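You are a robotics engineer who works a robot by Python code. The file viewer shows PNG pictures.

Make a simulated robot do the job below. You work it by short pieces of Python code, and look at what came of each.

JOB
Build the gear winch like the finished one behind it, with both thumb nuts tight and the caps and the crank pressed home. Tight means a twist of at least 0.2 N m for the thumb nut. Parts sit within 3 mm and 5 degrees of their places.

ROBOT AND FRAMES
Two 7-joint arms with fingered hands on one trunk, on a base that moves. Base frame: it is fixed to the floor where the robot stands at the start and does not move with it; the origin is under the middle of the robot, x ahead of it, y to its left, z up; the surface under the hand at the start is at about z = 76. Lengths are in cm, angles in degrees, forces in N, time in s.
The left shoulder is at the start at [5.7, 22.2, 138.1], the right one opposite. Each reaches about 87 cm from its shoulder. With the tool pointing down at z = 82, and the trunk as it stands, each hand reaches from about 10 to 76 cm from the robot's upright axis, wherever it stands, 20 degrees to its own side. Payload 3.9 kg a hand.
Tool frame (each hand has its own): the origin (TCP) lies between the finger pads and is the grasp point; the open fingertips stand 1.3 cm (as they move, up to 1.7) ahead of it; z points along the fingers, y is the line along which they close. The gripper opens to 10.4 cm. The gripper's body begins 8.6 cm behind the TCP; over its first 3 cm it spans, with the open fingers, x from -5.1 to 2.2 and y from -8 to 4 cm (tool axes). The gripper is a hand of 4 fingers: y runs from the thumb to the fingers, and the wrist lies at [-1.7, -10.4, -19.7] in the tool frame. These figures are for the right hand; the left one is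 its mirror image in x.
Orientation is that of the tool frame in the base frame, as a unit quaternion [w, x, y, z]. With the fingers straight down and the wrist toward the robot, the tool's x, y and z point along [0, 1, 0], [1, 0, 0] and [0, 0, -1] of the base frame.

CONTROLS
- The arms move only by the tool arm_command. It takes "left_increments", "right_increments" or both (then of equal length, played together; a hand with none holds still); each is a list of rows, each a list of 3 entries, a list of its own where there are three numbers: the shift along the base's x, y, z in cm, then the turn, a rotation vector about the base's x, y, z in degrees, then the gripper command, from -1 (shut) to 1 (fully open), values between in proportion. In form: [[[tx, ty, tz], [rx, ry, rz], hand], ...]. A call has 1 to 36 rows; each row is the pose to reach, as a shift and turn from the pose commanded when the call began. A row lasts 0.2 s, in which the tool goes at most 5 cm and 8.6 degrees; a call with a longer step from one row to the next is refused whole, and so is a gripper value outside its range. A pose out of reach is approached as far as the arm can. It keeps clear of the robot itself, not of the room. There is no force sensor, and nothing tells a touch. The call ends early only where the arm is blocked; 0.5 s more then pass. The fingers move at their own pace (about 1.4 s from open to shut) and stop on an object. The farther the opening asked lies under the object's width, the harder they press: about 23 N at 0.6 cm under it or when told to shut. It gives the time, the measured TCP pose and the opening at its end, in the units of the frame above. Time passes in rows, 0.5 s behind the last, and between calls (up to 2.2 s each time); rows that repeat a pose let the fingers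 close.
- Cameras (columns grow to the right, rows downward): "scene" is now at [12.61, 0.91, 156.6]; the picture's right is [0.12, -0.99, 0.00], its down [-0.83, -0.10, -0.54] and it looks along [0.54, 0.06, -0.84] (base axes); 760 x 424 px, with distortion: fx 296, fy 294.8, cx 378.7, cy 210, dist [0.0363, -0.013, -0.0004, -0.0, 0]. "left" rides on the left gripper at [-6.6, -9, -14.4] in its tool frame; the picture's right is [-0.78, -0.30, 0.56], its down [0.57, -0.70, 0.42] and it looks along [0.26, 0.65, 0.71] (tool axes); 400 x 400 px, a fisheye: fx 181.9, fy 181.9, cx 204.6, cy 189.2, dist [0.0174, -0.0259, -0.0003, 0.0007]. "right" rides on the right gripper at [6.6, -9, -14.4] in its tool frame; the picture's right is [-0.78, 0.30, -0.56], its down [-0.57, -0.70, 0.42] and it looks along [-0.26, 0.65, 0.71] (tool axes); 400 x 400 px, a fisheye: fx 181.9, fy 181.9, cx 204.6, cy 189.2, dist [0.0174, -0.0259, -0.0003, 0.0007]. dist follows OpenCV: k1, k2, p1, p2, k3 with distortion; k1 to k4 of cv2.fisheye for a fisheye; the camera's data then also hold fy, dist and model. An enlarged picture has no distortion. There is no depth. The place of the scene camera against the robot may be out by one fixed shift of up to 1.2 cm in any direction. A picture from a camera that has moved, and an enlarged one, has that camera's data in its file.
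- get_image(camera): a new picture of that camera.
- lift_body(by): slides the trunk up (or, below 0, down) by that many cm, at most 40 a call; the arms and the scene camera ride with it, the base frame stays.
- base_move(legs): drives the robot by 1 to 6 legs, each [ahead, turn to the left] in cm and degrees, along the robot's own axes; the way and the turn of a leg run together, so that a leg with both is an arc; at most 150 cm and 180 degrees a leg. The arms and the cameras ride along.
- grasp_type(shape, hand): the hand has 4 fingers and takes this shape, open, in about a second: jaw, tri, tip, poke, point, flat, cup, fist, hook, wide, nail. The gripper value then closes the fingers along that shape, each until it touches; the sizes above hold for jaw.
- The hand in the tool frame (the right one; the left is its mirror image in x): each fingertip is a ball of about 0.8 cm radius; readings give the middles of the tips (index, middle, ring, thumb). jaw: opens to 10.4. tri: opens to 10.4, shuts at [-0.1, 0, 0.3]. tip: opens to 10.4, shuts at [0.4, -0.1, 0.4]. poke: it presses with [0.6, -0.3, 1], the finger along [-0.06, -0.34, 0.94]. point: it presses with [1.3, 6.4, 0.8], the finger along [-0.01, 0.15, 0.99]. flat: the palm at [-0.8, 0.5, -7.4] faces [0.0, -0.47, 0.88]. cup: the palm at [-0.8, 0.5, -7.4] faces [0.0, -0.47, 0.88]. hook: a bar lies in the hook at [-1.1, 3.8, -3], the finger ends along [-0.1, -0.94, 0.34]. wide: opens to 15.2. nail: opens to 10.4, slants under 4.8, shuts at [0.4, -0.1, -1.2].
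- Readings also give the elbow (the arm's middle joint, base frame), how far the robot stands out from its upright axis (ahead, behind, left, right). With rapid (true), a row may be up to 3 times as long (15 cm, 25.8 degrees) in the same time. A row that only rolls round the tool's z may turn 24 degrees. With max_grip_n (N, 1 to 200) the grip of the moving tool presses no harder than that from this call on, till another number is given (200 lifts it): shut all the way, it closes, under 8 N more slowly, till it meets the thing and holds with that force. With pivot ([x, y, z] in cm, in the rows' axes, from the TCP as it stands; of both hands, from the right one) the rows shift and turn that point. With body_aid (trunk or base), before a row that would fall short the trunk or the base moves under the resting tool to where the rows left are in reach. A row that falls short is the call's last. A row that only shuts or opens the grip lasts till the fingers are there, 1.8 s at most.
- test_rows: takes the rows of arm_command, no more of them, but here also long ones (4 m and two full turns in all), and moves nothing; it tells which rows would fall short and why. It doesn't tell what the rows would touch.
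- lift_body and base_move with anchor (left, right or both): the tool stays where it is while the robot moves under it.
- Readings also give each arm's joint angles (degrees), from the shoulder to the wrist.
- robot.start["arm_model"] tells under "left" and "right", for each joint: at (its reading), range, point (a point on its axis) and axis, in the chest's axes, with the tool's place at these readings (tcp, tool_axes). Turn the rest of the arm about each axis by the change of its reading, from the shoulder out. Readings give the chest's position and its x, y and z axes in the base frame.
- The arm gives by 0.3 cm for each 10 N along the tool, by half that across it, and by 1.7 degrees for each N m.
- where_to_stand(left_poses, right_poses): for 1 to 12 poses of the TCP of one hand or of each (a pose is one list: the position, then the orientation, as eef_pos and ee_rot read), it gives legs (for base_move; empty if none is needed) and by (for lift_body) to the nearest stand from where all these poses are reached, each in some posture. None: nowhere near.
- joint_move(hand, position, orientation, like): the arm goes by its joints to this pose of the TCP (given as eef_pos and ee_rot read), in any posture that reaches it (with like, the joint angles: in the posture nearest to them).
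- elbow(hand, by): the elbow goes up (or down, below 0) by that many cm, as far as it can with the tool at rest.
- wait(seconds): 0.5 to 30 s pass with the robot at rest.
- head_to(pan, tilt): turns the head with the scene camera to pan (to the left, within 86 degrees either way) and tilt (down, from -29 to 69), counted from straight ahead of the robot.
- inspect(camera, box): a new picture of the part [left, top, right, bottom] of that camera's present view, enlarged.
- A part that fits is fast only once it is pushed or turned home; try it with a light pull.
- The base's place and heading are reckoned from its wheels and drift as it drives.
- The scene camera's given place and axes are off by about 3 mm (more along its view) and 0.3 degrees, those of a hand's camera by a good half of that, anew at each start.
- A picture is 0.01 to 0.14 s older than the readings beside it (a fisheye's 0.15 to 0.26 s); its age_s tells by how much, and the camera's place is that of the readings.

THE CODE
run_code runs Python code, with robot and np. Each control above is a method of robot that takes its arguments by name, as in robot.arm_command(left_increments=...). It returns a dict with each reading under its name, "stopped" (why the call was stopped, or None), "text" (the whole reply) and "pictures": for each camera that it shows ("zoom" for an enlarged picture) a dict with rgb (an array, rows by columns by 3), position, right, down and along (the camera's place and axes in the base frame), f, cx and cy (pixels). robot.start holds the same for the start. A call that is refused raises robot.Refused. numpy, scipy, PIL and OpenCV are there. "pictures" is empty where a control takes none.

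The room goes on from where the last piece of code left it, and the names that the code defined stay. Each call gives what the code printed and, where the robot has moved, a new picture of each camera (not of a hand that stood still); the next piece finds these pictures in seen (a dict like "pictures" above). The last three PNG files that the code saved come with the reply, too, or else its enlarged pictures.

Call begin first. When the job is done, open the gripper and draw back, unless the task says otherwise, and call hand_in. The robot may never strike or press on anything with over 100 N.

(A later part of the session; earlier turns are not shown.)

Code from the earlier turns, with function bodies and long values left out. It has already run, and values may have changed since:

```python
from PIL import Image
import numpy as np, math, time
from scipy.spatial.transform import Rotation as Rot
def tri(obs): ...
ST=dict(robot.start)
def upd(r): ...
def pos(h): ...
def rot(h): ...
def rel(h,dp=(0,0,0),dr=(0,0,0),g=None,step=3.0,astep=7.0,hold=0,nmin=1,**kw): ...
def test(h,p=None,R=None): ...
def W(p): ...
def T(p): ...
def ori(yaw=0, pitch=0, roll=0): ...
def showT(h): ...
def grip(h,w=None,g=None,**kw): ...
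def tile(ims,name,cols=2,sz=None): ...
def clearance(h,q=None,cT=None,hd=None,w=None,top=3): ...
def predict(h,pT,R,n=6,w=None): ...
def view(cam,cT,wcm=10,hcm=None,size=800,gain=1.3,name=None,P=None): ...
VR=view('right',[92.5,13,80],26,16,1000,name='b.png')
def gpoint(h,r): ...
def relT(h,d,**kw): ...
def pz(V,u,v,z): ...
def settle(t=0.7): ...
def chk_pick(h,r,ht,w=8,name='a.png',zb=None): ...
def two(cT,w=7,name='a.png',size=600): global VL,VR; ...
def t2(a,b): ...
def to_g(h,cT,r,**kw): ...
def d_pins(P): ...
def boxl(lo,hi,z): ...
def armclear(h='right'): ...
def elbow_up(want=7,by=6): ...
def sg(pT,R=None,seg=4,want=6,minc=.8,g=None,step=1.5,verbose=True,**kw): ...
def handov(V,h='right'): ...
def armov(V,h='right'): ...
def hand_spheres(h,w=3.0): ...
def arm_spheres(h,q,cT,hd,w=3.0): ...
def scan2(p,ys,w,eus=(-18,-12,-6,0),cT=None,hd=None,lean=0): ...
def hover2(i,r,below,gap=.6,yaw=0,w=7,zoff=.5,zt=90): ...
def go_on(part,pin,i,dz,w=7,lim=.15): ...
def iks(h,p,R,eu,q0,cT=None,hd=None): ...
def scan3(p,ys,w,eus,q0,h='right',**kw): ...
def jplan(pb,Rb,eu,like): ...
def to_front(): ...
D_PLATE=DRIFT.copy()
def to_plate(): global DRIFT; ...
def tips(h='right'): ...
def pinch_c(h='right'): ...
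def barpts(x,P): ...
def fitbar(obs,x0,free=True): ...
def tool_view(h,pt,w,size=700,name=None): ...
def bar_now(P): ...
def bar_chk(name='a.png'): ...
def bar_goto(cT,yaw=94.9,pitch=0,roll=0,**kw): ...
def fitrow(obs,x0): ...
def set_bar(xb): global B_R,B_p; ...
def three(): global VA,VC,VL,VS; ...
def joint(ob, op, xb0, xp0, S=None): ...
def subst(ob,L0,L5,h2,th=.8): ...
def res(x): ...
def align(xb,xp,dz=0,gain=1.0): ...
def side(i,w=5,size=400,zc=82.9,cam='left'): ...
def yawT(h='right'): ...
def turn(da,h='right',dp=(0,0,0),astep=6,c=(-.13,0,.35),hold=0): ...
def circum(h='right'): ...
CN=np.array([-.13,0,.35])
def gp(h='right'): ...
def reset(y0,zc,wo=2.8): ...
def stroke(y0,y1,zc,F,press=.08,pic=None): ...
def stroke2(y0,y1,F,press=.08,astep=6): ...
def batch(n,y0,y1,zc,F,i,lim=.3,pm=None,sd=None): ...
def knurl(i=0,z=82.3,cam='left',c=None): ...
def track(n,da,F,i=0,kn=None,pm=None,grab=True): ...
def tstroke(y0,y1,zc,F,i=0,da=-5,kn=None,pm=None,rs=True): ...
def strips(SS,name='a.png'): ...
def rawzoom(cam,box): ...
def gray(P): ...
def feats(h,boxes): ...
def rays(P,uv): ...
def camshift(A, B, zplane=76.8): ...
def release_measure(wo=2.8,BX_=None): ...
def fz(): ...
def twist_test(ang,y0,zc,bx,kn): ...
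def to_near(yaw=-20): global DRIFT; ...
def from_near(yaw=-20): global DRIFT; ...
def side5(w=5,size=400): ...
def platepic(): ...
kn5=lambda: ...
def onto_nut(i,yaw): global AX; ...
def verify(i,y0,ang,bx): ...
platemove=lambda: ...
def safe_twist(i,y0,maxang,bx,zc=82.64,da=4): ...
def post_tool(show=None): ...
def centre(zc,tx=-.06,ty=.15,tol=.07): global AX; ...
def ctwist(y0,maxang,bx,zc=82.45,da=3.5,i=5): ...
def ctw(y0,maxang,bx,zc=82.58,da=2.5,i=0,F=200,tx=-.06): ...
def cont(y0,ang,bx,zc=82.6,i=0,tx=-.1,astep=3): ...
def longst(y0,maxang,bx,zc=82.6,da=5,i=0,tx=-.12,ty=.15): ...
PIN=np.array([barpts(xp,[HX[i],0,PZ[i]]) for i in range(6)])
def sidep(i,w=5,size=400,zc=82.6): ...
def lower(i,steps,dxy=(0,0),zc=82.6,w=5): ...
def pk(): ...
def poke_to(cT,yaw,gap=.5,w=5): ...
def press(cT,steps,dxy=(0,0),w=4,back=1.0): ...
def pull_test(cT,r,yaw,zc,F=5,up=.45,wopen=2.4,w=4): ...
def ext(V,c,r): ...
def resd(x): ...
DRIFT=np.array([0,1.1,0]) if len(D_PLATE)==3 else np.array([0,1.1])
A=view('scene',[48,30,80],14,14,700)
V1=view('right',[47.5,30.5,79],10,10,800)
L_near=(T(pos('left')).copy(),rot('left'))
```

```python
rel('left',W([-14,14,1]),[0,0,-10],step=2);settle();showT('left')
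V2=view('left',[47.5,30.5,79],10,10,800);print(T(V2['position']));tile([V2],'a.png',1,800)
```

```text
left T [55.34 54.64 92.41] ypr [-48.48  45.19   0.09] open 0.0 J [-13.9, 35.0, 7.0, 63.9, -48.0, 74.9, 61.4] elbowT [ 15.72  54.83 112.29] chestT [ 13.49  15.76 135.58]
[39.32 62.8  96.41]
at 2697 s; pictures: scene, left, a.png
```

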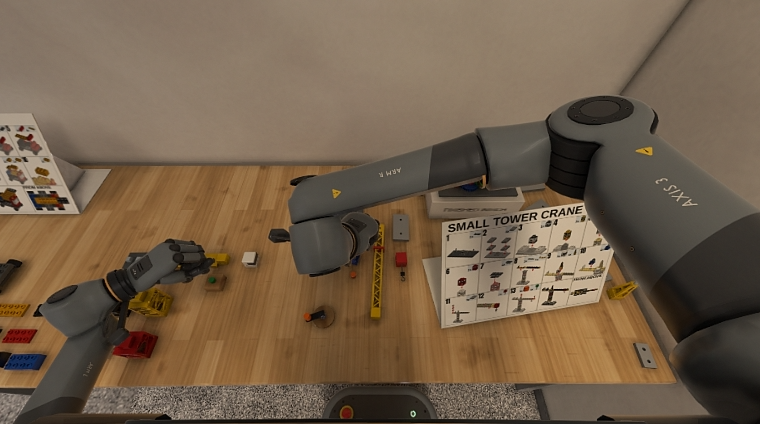

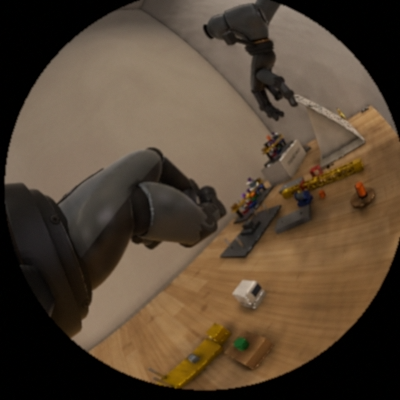

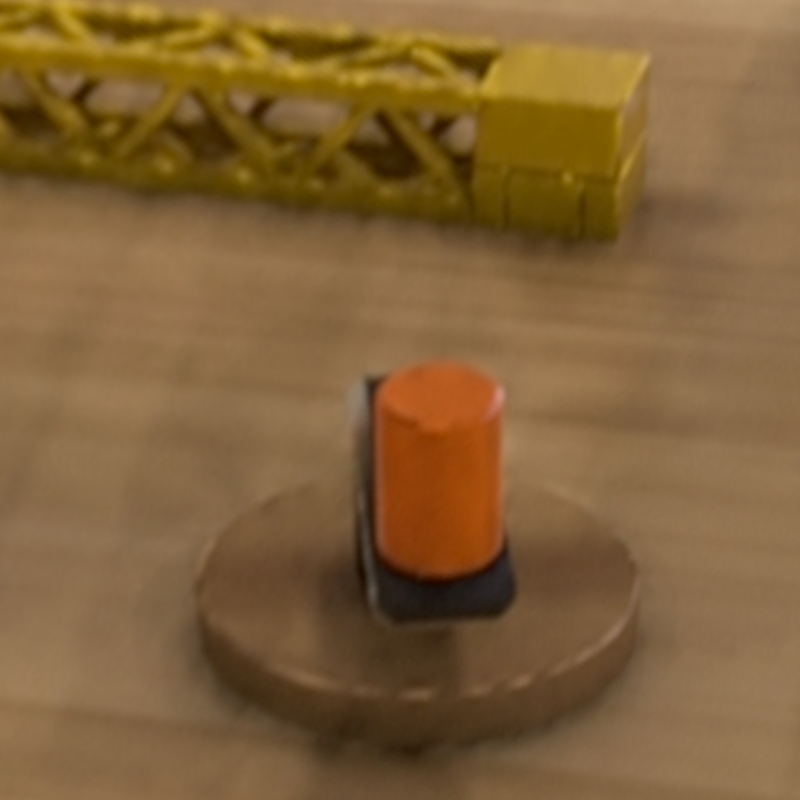

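```python
X,e=tri([(V1,713,379),(V2,440,394)]);KT=T(X);print('knob top',KT,e)
X,e=tri([(V1,692,390),(V2,439,544)]);KB=T(X);print('knob base',KB,e)
X,e=tri([(V1,415,413),(V2,417,586)]);print('stand top',T(X),e)
za=KB[2]
for p in [(368,338),(368,460),(744,452),(640,333),(425,398)]: print(p,pz(V1,*p,za))
for yw in(-20,-30,-35,-40,-45):
    R=ori(yw);tg=np.array([KT[0],KT[1],KT[2]-.6])-T(R.apply(CN))
    print(yw,predict('right',tg,R),test('right',W(tg),R)[:80])
```

```text
knob top [46.24 33.97 80.98] [0.08, 0.08]
knob base [46.22 33.93 79.03] [0.06, 0.06]
stand top [47.31 30.66 76.39] [0.08, 0.08]
(368, 338) [46.89 29.89 79.03]
(368, 460) [48.34 30.36 79.03]
(744, 452) [46.82 34.79 79.03]
(640, 333) [45.79 33.11 79.03]
(425, 398) [47.39 30.8  79.03]
-20 (((15.9, 'sheet', 'elbow'), 0.0), 0.0, array([  59.,  -16., -102.,   57., -149.,   84.,  -54.])) every row is in reach
right fingertips at the last pose, as now bent (base frame
-30 (((15.9, 'sheet', 'elbow'), 0.0), 0.0, array([  57.,  -19., -100.,   51., -148.,   87.,  -50.])) right hand would fall short: row 5 (row 5: the arm would meet the robot's body; 
-35 (((15.8, 'sheet', 'elbow'), 0.0), 0.0, array([  56.,  -21.,  -99.,   47., -147.,   88.,  -48.])) right hand would fall short: row 5 (row 5: the arm would meet the robot's body; 
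-40 (((15.8, 'sheet', 'elbow'), 0.0), 0.0, array([  50.,  -21.,  -91.,   45., -157.,   92.,  -49.])) right hand would fall short: row 5 (row 5: the arm would meet the robot's body; 
-45 (((15.8, 'sheet', 'elbow'), 0.0), 0.37, array([  47.,  -21.,  -86.,   45., -162.,   94.,  -48.])) right hand would fall short: row 5 (row 5: the arm would meet the robot's body;
at 2697 s; pictures: scene
```

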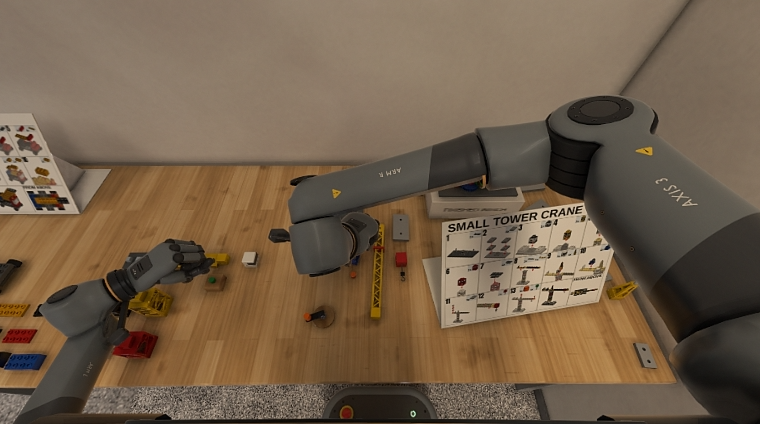

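```python
import copy
q0=[70.6,47.8,-94.2,94.4,-143.3,50,-95.2]
D0=DRIFT.copy();DRIFT=D_PLATE.copy()
for z in(86,92):
  print(z);scan3([87.7,20.1,z],[20,30,40,50],None,[118,126],q0,cT=np.array([35.55,16.07,131])-DRIFT,hd=1)
DRIFT=D0
print('pick')
for cu,cz in[(13.5,135.6),(7,135.6),(7,131),(13.5,128)]:
  print(cu,cz);scan3([46.2,34,80.7],[-20,-30,-40],None,[cz-18],[59,-16,-102,57,-149,84,-54],cT=[cu,15.7,cz],hd=1)
```

```text
86
  20 ez 118.0 err 0.0 [  54.   34.  -74.   89. -150.   54. -119.] [(9.6, 'sheet', 'elbow'), (10.2, 'back', 'hand6'), (14.4, 'model', 'fore'), (16.1, 'ped', 'hand11')]
  20 ez 126.0 err 0.0 [  74.   33.  -97.   88. -143.   46. -100.] [(10.2, 'back', 'hand6'), (16.1, 'ped', 'hand11'), (16.9, 'model', 'hand17'), (17.7, 'sheet', 'hand21')]
  30 ez 118.0 err 0.0 [  53.   36.  -73.   88. -144.   47. -133.] [(9.3, 'sheet', 'elbow'), (10.4, 'back', 'hand9'), (13.6, 'model', 'fore'), (16.2, 'ped', 'hand11')]
  30 ez 126.0 err 0.0 [  73.   35.  -97.   87. -139.   38. -112.] [(10.4, 'back', 'hand9'), (15.9, 'model', 'hand17'), (16.2, 'ped', 'hand11'), (17.8, 'sheet', 'hand21')]
  40 ez 118.0 err 0.0 [  52.   37.  -73.   85. -135.   41. -150.] [(9.1, 'sheet', 'elbow'), (10.2, 'back', 'hand9'), (12.6, 'model', 'fore'), (15.8, 'ped', 'hand12')]
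  40 ez 126.0 err 0.0 [  73.   36.  -97.   85. -131.   30. -129.] [(10.2, 'back', 'hand9'), (15.1, 'model', 'hand17'), (15.8, 'ped', 'hand12'), (18.3, 'sheet', 'hand21')]
  50 ez 118.0 err 0.0 [  52.   37.  -73.   81. -122.   35. -170.] [(9.1, 'sheet', 'elbow'), (10.1, 'back', 'hand9'), (11.5, 'model', 'fore'), (15.3, 'ped', 'hand12')]
  50 ez 126.0 err 0.0 [  73.   37.  -99.   81. -115.   22. -153.] [(10.1, 'back', 'hand9'), (14.5, 'model', 'hand17'), (15.3, 'ped', 'hand12'), (19.0, 'sheet', 'elbow')]
92
  20 ez 118.0 err 0.0 [  51.   37.  -65.   97. -148.   63. -125.] [(9.1, 'sheet', 'elbow'), (10.2, 'back', 'hand6'), (17.0, 'model', 'fore'), (18.7, 'ped', 'hand2')]
  20 ez 126.0 err 0.0 [  71.   39.  -85.   96. -140.   54. -110.] [(10.2, 'back', 'hand6'), (18.7, 'ped', 'hand2'), (18.8, 'model', 'hand11'), (18.9, 'sheet', 'elbow')]
  30 ez 118.0 err 0.0 [  50.   38.  -64.   95. -142.   56. -139.] [(8.8, 'sheet', 'elbow'), (10.4, 'back', 'hand9'), (16.5, 'model', 'fore'), (18.2, 'ped', 'hand2')]
  30 ez 126.0 err 0.0 [  70.   41.  -85.   95. -135.   47. -123.] [(10.4, 'back', 'hand9'), (18.2, 'ped', 'hand2'), (18.7, 'sheet', 'elbow'), (18.9, 'model', 'hand13')]
  40 ez 118.0 err 0.0 [  50.   39.  -63.   93. -133.   50. -154.] [(8.6, 'sheet', 'elbow'), (10.2, 'back', 'hand9'), (15.8, 'model', 'fore'), (17.8, 'ped', 'hand2')]
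  40 ez 126.0 err 0.0 [  69.   43.  -85.   92. -127.   39. -139.] [(10.2, 'back', 'hand9'), (17.8, 'ped', 'hand2'), (18.2, 'model', 'hand13'), (18.5, 'sheet', 'elbow')]
  50 ez 118.7 err 0.01 [  51.   41.  -65.   90. -122.   45. -170.] [(9.4, 'sheet', 'elbow'), (10.1, 'back', 'hand9'), (15.4, 'model', 'fore'), (17.4, 'ped', 'hand12')]
  50 ez 126.0 err 0.0 [  69.   44.  -87.   89. -114.   33. -159.] [(10.1, 'back', 'hand9'), (17.4, 'ped', 'hand12'), (17.7, 'model', 'hand13'), (18.4, 'sheet', 'elbow')]
pick
13.5 135.6
  -20 ez 117.6 err 0.0 [  53.  -14.  -96.   59. -158.   86.  -58.] [(16.0, 'sheet', 'elbow'), (27.6, 'stand', 'hand10'), (38.9, 'model', 'elbow'), (40.1, 'rwall', 'upper')]
  -30 ez 117.6 err 0.0 [  52.  -17.  -94.   53. -156.   89.  -53.] [(17.2, 'sheet', 'elbow'), (27.6, 'stand', 'hand10'), (40.1, 'rwall', 'upper'), (40.3, 'model', 'elbow')]
  -40 ez 117.3 err 0.0 [  49.  -21.  -90.   45. -158.   92.  -49.] [(18.7, 'sheet', 'elbow'), (27.4, 'stand', 'hand4'), (40.1, 'rwall', 'upper'), (40.9, 'ped', 'hand6')]
7 135.6
  -20 ez 117.8 err 0.0 [  53.  -13.  -88.   52. -162.   81.  -67.] [(21.2, 'sheet', 'elbow'), (27.6, 'stand', 'hand10'), (40.1, 'rwall', 'upper'), (41.0, 'ped', 'hand6')]
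  -30 ez 117.9 err 0.0 [  52.  -17.  -86.   44. -162.   84.  -62.] [(22.7, 'sheet', 'elbow'), (27.6, 'stand', 'hand10'), (40.1, 'rwall', 'upper'), (40.9, 'ped', 'hand6')]
  -40 ez 118.2 err 0.4 [  51.  -21.  -82.   37. -162.   86.  -57.] [(24.1, 'sheet', 'elbow'), (27.2, 'stand', 'hand4'), (40.1, 'rwall', 'upper'), (40.8, 'ped', 'hand6')]
7 131
  -20 ez 113.8 err 0.0 [  55.   -8.  -84.   63. -162.   88.  -69.] [(17.5, 'sheet', 'elbow'), (27.6, 'stand', 'hand10'), (40.1, 'rwall', 'upper'), (40.5, 'model', 'elbow')]
  -30 ez 113.7 err 0.0 [  54.  -12.  -82.   57. -162.   92.  -63.] [(18.6, 'sheet', 'elbow'), (27.6, 'stand', 'hand10'), (40.1, 'rwall', 'upper'), (40.9, 'ped', 'hand6')]
  -40 ez 113.9 err 0.0 [  53.  -16.  -79.   50. -162.   95.  -58.] [(20.0, 'sheet', 'elbow'), (27.4, 'stand', 'hand4'), (40.1, 'rwall', 'upper'), (40.9, 'ped', 'hand6')]
13.5 128
  -20 ez 110.3 err 0.0 [  53.   -7.  -86.   76. -162.   99.  -63.] [(10.3, 'sheet', 'elbow'), (26.7, 'stand', 'elbow'), (33.6, 'model', 'elbow'), (36.1, 'ped', 'elbow')]
  -30 ez 110.0 err 0.0 [  52.  -10.  -84.   71. -162.  103.  -57.] [(11.3, 'sheet', 'elbow'), (26.7, 'stand', 'elbow'), (34.8, 'model', 'elbow'), (36.9, 'ped', 'elbow')]
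  -40 ez 110.0 err 0.0 [  51.  -14.  -82.   65. -161.  106.  -51.] [(12.4, 'sheet', 'elbow'), (27.0, 'stand', 'elbow'), (36.0, 'model', 'elbow'), (37.9, 'ped', 'elbow')]
at 2697 s; pictures: none, as the robot has not moved
```

```python
R=ori(-25);tg=np.array([KT[0],KT[1],KT[2]-.65])-T(R.apply(CN))
print(test('right',W(tg),R)[:400])
grip('right',3.2)
sg(tg+[0,0,9],R,seg=5,step=2.5);settle()
print(test('right',W(tg),R)[:400]);showT('right')
two(KT,8)
```

```text
right hand would fall short: row 5 (row 5: the arm would meet the robot's body; short by 0.9 cm and 0.0 degrees; the last pose is in reach with the trunk moved by -5.0 cm; with body_aid the robot looks for a place from which the rows are in reach)
right fingertips at the last pose, as now bent (base frame): [[43.2, 41.5, 80.2], [42.7, 39.5, 80.2], [38.3, 38.7, 86.0], [36.5, 42.2, 80.3]]
arm-sheet [19.7, 18.4, 17.0, 15.7] [(15.7, 'sheet', 'elbow'), (31.3, 'stand', 'hand1'), (37.7, 'model', 'elbow')]
right hand would fall short: row 2 (row 2: the arm would meet the robot's body; short by 2.0 cm and 0.0 degrees; the last pose is in reach with the trunk moved by -5.0 cm; with body_aid the robot looks for a place from which the rows are in reach)
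right fingertips at the last pose, as now bent (base frame): [[42.2, 41.6, 80.3], [41.7, 39.7, 80.3], [38.2, 38.7, 86.1], [37.3, 42.1, 80.4]]
right T [46.39 34.09 89.61] ypr [-24.91   0.09  -0.07] open 3.29 J [62.2, -8.9, -89.8, 73.7, -150.2, 99.7, -54.4] elbowT [ 44.53   5.59 121.21] chestT [ 13.52  15.77 135.48]
cams [39.33 62.79 96.42] [ 41.03  43.78 104.08]
at 2702 s; pictures: scene, right, a.png
```

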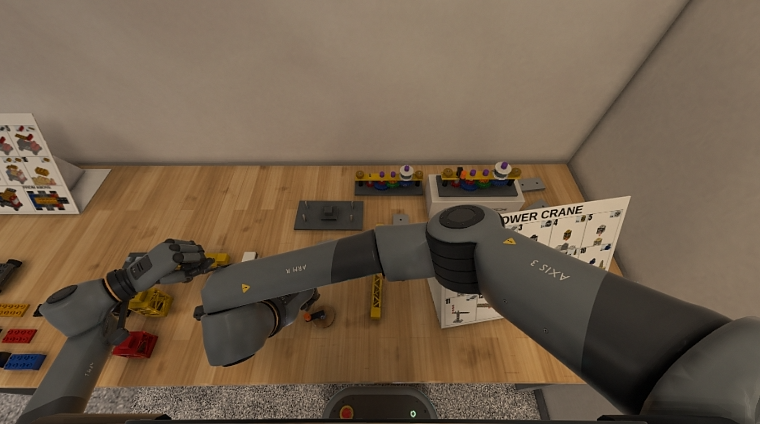

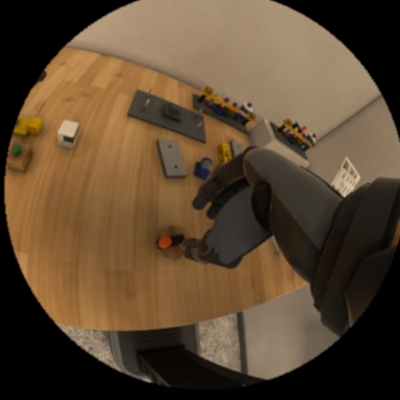

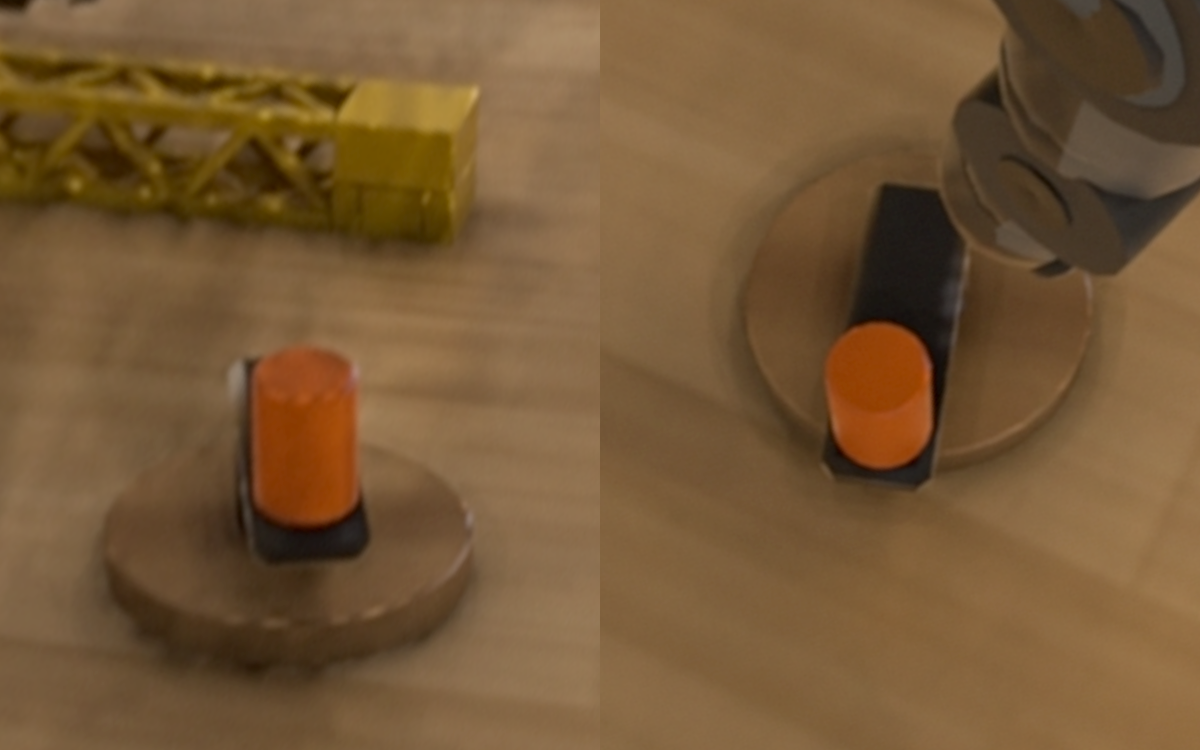

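```python
relT('right',[0,0,1.5]);upd(robot.lift_body(by=-5.5));settle();showT('right');showT('left')
print(test('right',W(tg+[0,0,-.5]),R)[:300]);print(clearance('right'))
two(KT,7)
print(pz(VR,300,375,81))
```

```text
right T [46.3  34.19 85.65] ypr [-25.01   0.09  -0.07] open 3.29 J [62.8, -8.2, -88.5, 75.8, -150.0, 101.4, -54.7] elbowT [ 44.73   5.56 115.97] chestT [ 13.59  15.77 130.25]
left T [55.21 54.67 87.02] ypr [-48.48  45.19   0.09] open 0.0 J [-13.6, 33.9, 8.3, 63.5, -49.7, 75.6, 61.8] elbowT [ 15.67  54.42 106.66] chestT [ 13.59  15.77 130.25]
every row is in reach
right fingertips at the last pose, as now bent (base frame): [[42.3, 41.6, 79.7], [41.8, 39.6, 79.7], [38.3, 38.6, 85.5], [37.3, 42.0, 79.8]]
[(11.9, 'sheet', 'elbow'), (29.5, 'stand', 'hand10'), (34.7, 'model', 'elbow')]
cams [39.39 62.78 90.82] [ 40.95  43.64 100.21]
[46.22 33.99 81.  ]
at 2705 s; pictures: scene, right, left, a.png
```

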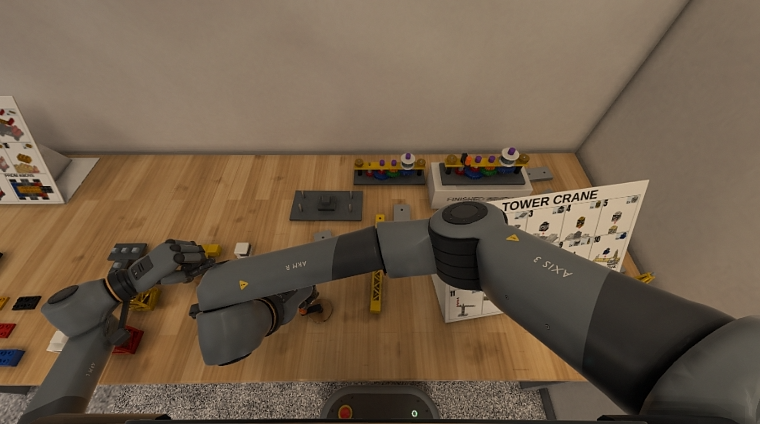

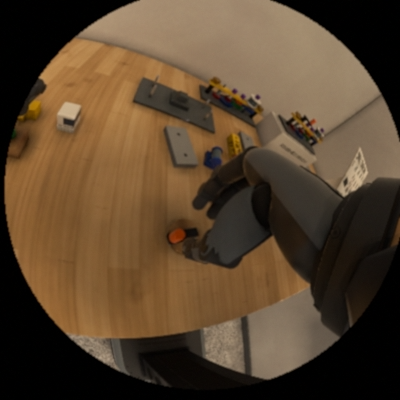

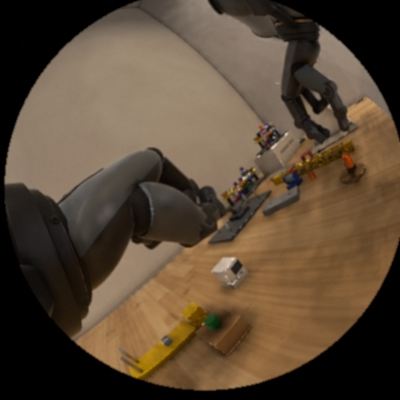

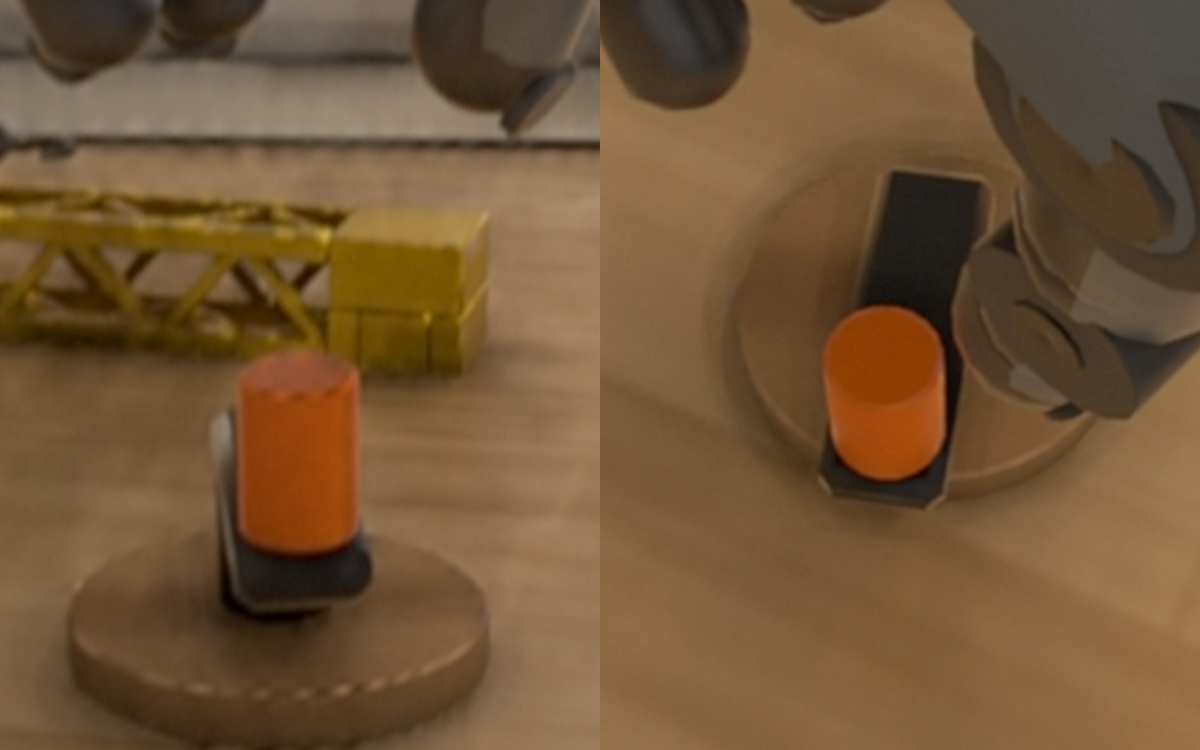

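```python
K,e=t2((298,372),(884,356));print(K,e,pz(VR,284,356,81))
K=np.array([K[0],K[1],80.98])
to_g('right',K+[0,0,1.5],.72,step=.7);settle();to_g('right',K+[0,0,-.75],.72,step=.5);settle()
print(gpoint('right',.72));V=chk_pick('right',.72,2.0,6,'t0.png',zb=79.0)
Vl=view('left',K+[0,0,-1],7,7,800);tile([np.array(Image.open('t0.png')),Vl],'a.png',2,700)
import os;os.remove('t0.png')
```

```text
[46.4  33.83 80.98] 0.11 [46.51 33.85 81.  ]
[46.28 33.86 80.24]
gpoint [46.28 33.86 80.24] px [399.5  349.24]
at 2709 s; pictures: scene, right, a.png
```

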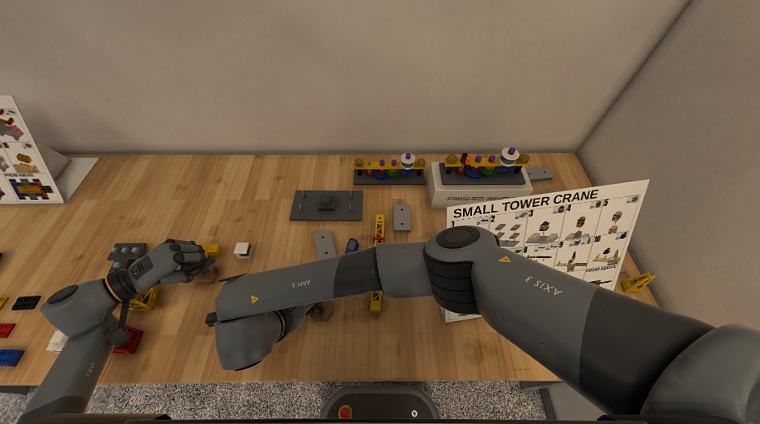

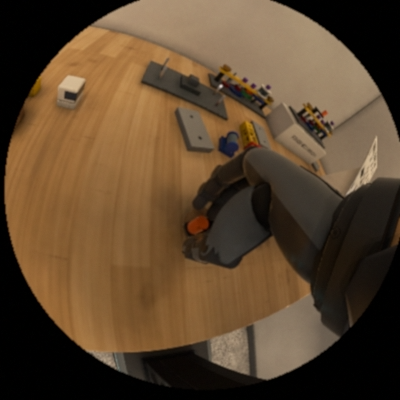

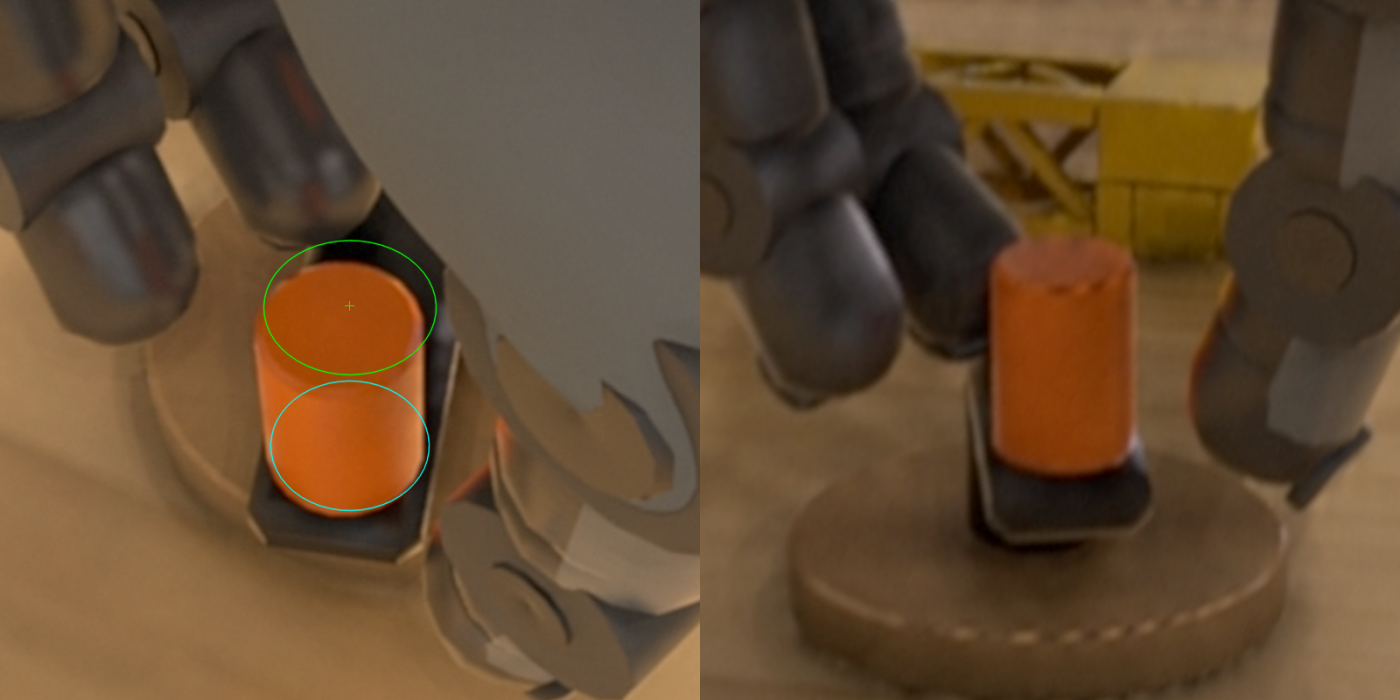

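```python
relT('right',[.03,.08,0],nmin=2);settle()
sv=lambda:view('left',[46.9,32.3,79.3],8,8,500)
grip('right',2.0);grip('right',g=-1,max_grip_n=8);settle();print(ST['right_opening'],ST['right_fingertips']);Vs=[sv()]
for dz in(.4,.5):
    relT('right',[0,0,dz],step=.15);settle();Vs.append(sv());print(T(pos('right')),ST['right_opening'])
tile(Vs,'a.png',3,500)
```

```text
0.53 [[0.79, 1.09, 0.43], [-1.09, 0.4, 0.18], [-3.0, -0.68, -6.0], [-0.16, -1.39, 0.18]]
[46.33 34.15 80.89] 0.36
[46.4  34.11 81.36] 0.36
at 2717 s; pictures: scene, right, a.png
```

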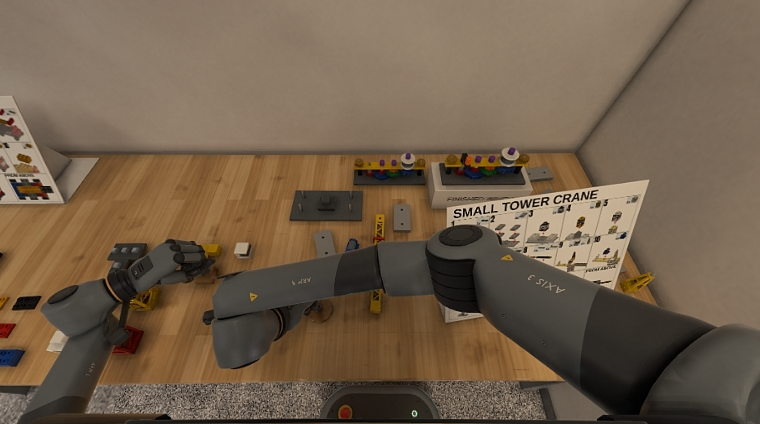

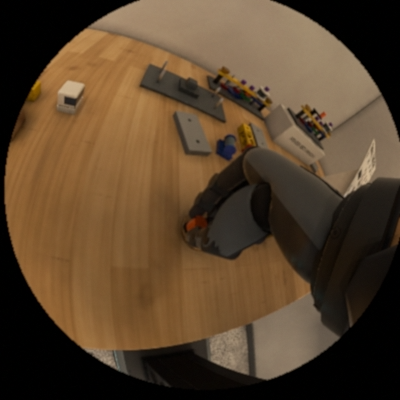

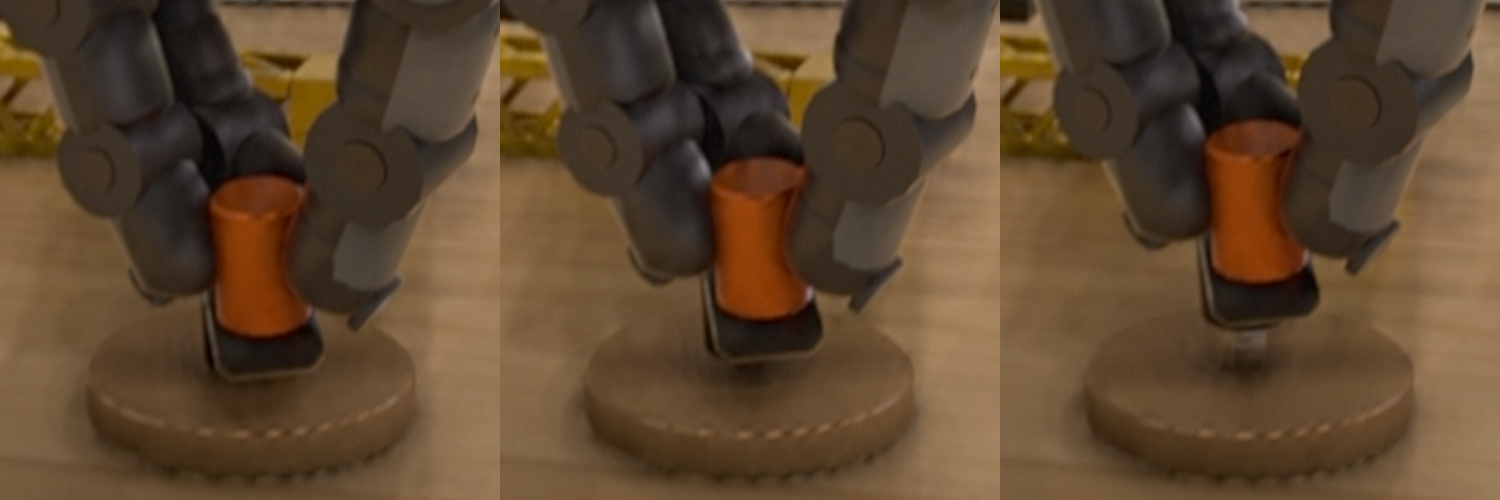

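```python
Vs=[]
for dz in(.6,1.0):
    relT('right',[0,0,dz],step=.2);settle();Vs.append(sv())
relT('right',[0,0,3],step=.8);settle();g=gpoint('right',.72);print(g,ST['right_opening'],ST['right_fingertips'])
tile(Vs,'b.png',2,500)
two(g+[.4,-1.2,-1.5],8)
```

```text
[46.46 33.86 85.58] 0.36 [[0.87, 1.08, 0.53], [-1.15, 0.38, 0.34], [-3.01, -0.57, -6.38], [0.0, -1.4, 0.29]]
cams [39.4  62.78 90.81] [ 41.02  43.53 100.54]
at 2722 s; pictures: scene, right, b.png, a.png
```

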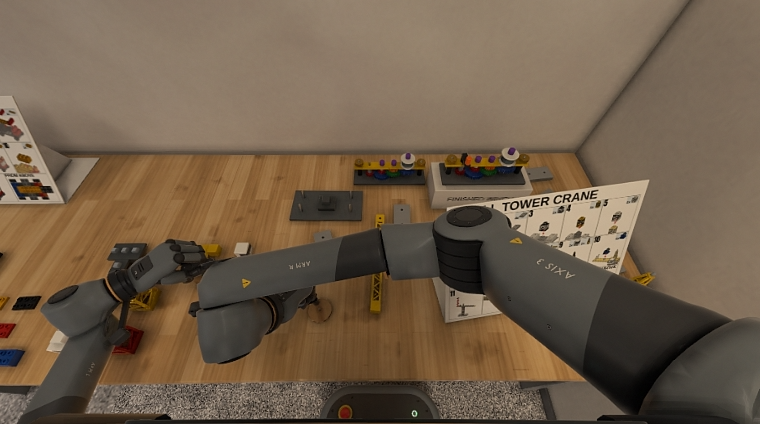

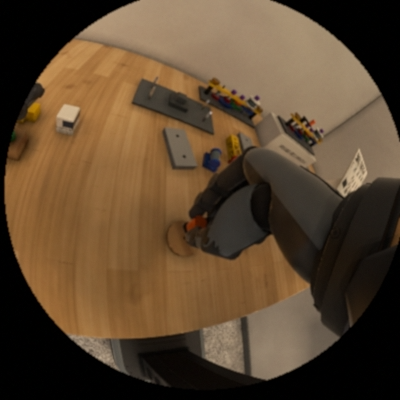

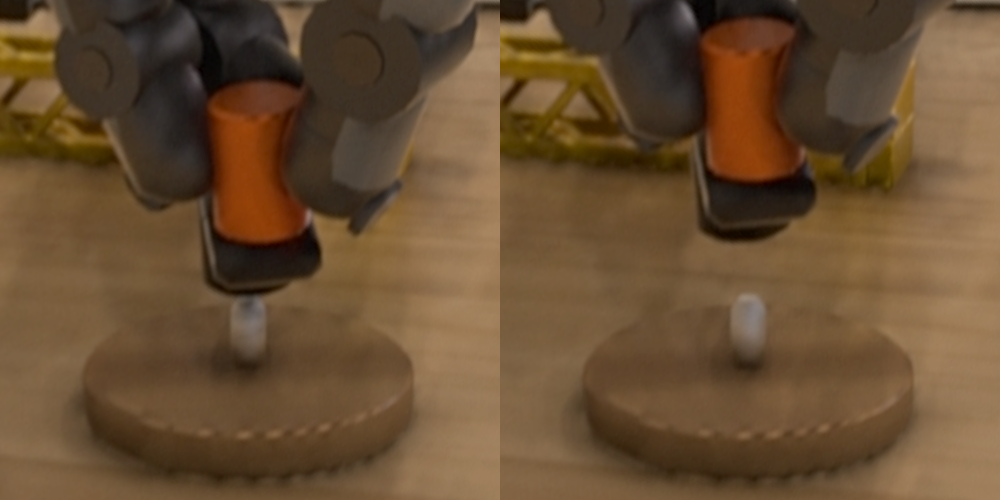

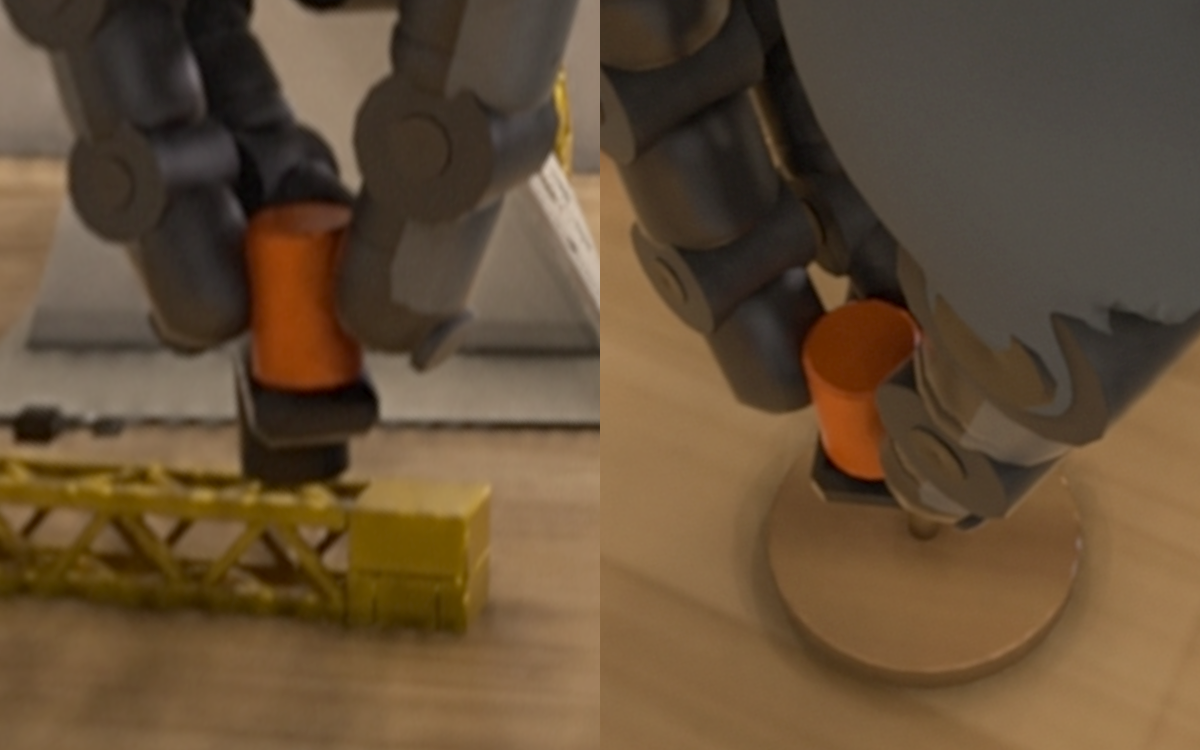

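```python
upd(robot.lift_body(by=5.5));
sg([55,24,98],ori(-22),seg=5,step=2,verbose=False)
sg([66,15,105],ori(-20),seg=6,step=2)
rel('left',W([14,-14,-1]),[0,0,10],step=2);settle();showT('left');print(L_near[0],ST['right_opening'])
V=view('right',gpoint('right',.72),7,7,500);tile([V],'a.png',1,500)
```

```text
arm-sheet [22.0, 23.0, 22.7] [(11.1, 'sheet', 'hand10'), (24.7, 'model', 'hand10'), (26.0, 'ped', 'hand1')]
left T [69.35 40.63 91.52] ypr [-38.46  45.15   0.03] open 0.0 J [-2.0, 19.3, -0.3, 67.8, -58.6, 48.2, 66.1] elbowT [ 21.69  47.59 108.23] chestT [ 13.57  15.76 135.56]
[69.22 40.74 91.52] 0.46
at 2733 s; pictures: scene, right, left, a.png
```

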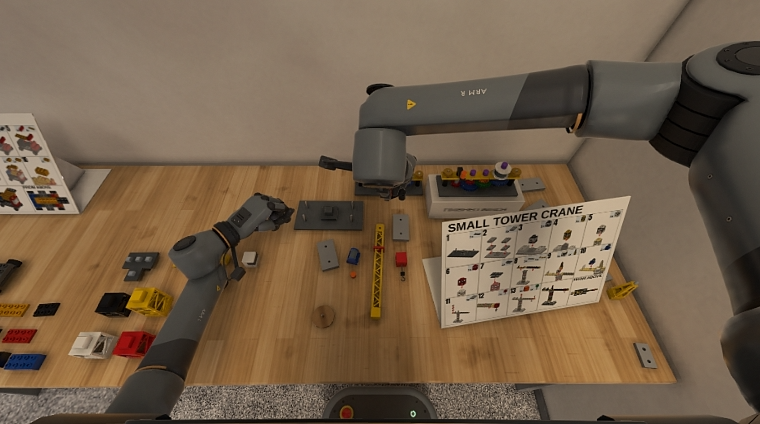

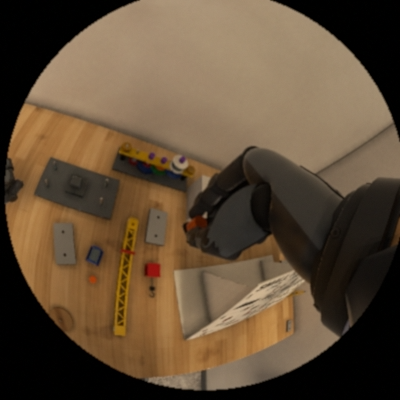

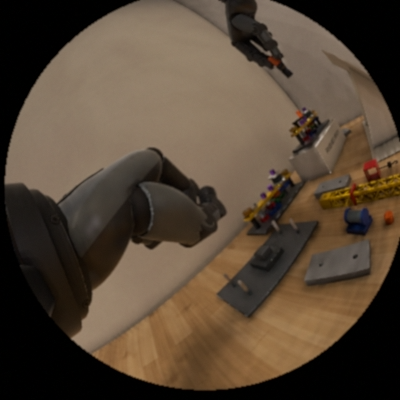

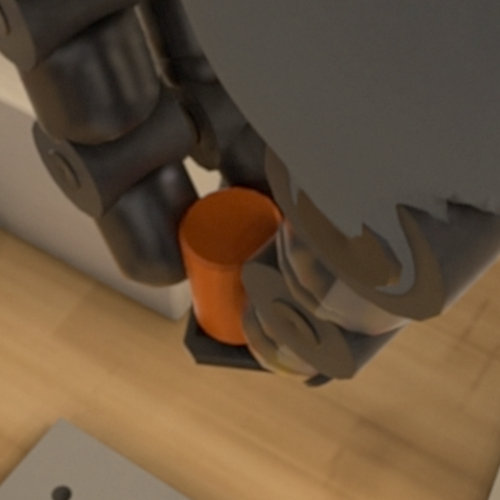

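```python
from_near(-20);settle()
sg([87.7,19,92],ori(-20),seg=5,step=2,verbose=False);settle()
def ck(w=8,size=700):
    g=gpoint('right',.72);c=g+T(rot('right').apply([-1.2,1.2,1.3]));V=view('left',c,w,w,size);return V,pos('right').copy(),rot('right')
O1=ck();two(PIN[1],7,'b.png')
print(ST['right_opening'],ST['right_elbow'])
tile([O1[0]],'a.png',1,700)
```

```text
arm-sheet [22.8] [(11.1, 'sheet', 'hand10'), (24.9, 'model', 'hand10'), (26.0, 'ped', 'hand1')]
[35.56 16.05  1.2 ]
left T [91.34 41.13 86.61] ypr [-38.51  45.2    0.16] open 0.0 J [-2.0, 19.2, -0.1, 67.8, -58.8, 48.3, 66.2] elbowT [ 44.02  48.4  103.18] chestT [ 35.45  16.23 130.55]
right T [ 88.09  15.64 100.17] ypr [-20.03  -0.15  -0.18] open 0.46 J [83.8, 40.6, -86.8, 100.6, -128.3, 82.7, -75.1] elbowT [ 72.94 -14.04 132.42] chestT [ 35.45  16.23 130.55]
cams [74.33 46.37 90.35] [ 81.47  27.9  106.61]
0.46 [73.87, 3.34, 127.56]
at 2741 s; pictures: scene, right, left, b.png, a.png
```

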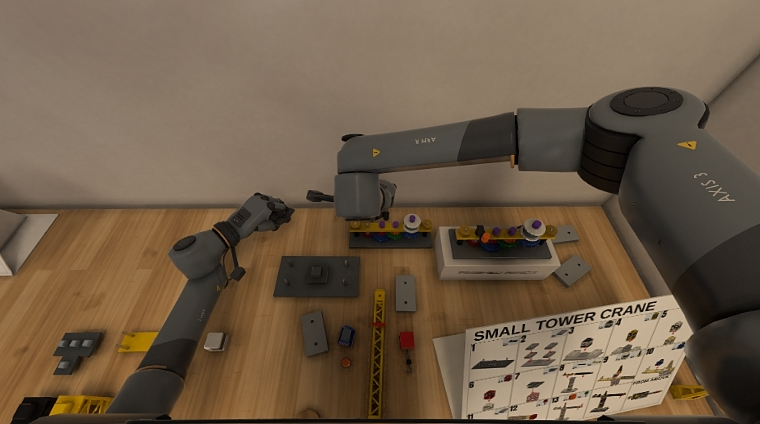

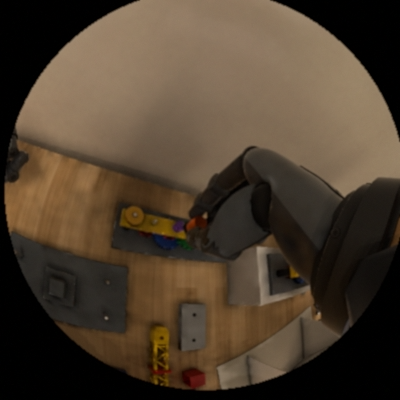

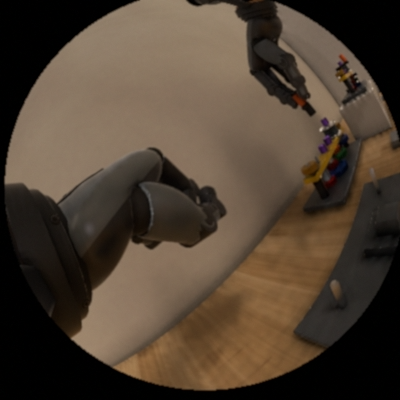

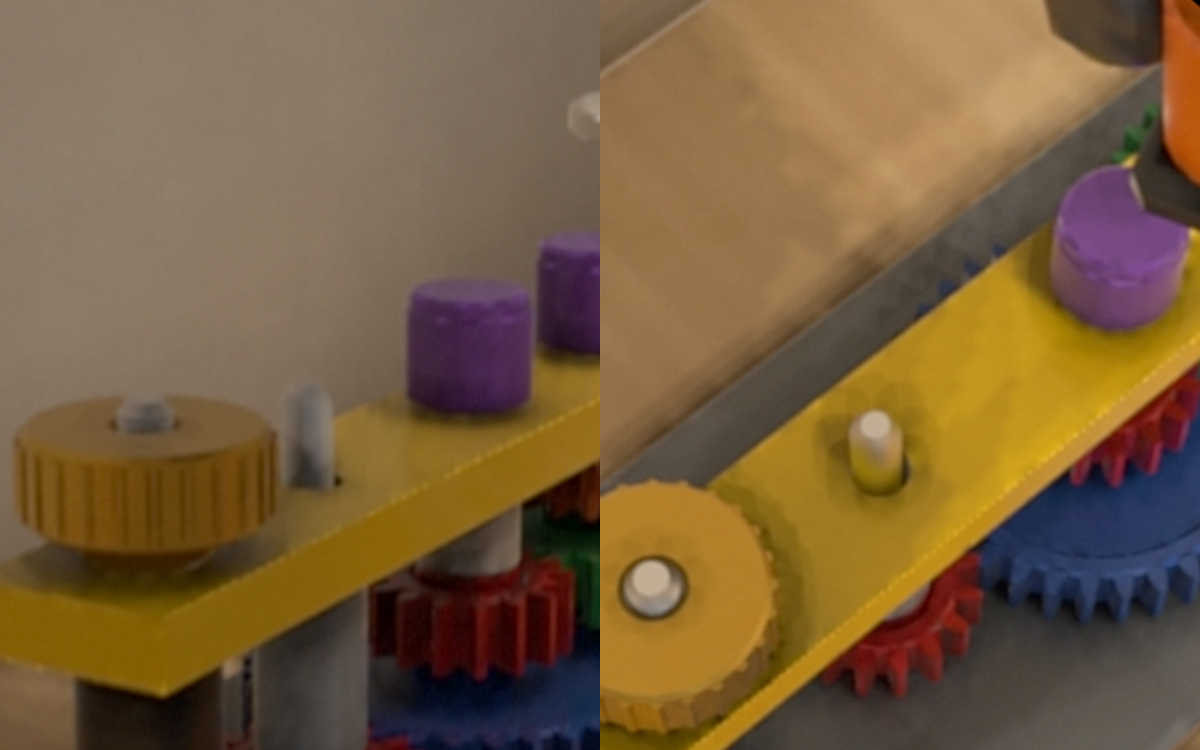

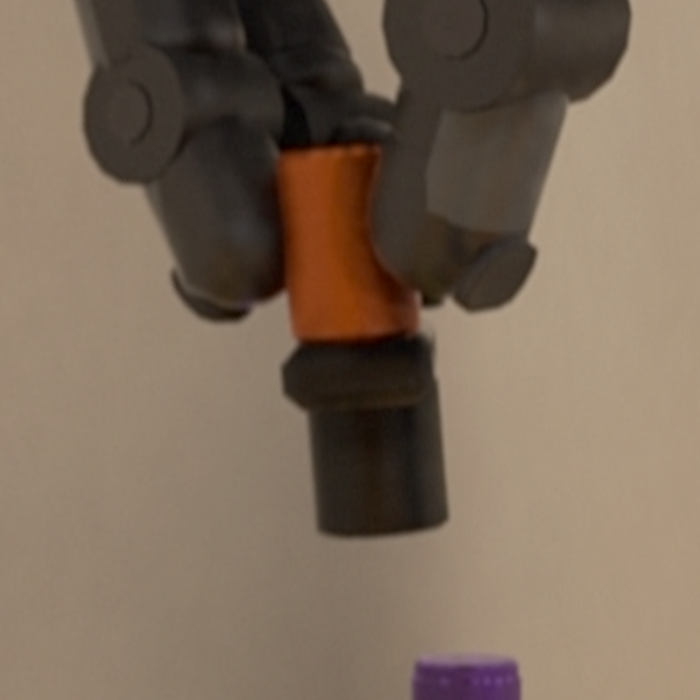

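```python
P1,e=t2((309,390),(875,424));print(P1,e,pz(VR,275,424,82.6))
N0,e=t2((146,402),(651,579));print('post',N0,e)
sg([87.7,19,92],ori(15),seg=5,step=2,verbose=False);settle();O2=ck();showT('right')
sg([87.7,19,92],ori(46),seg=5,step=2,verbose=False);settle();O3=ck();showT('right');print(clearance('right'))
tile([O2[0],O3[0]],'a.png',2,700)
```

```text
[90.6  20.55 82.62] 0.09 [90.69 20.58 82.6 ]
post [90.52 23.8  83.2 ] 0.06
right T [87.77 19.   91.94] ypr [15.01  0.22 -0.13] open 0.46 J [81.1, 38.9, -96.6, 97.0, -136.9, 52.9, -96.3] elbowT [ 72.86 -13.8  130.29] chestT [ 35.66  16.24 130.56]
right T [87.71 18.96 91.92] ypr [45.9  -0.4  -0.24] open 0.46 J [85.9, 42.7, -106.0, 91.6, -115.1, 24.3, -138.3] elbowT [ 72.54 -15.17 132.86] chestT [ 35.66  16.22 130.56]
[(10.1, 'back', 'hand9'), (17.5, 'model', 'hand13'), (18.0, 'ped', 'hand12')]
at 2747 s; pictures: scene, right, a.png
```

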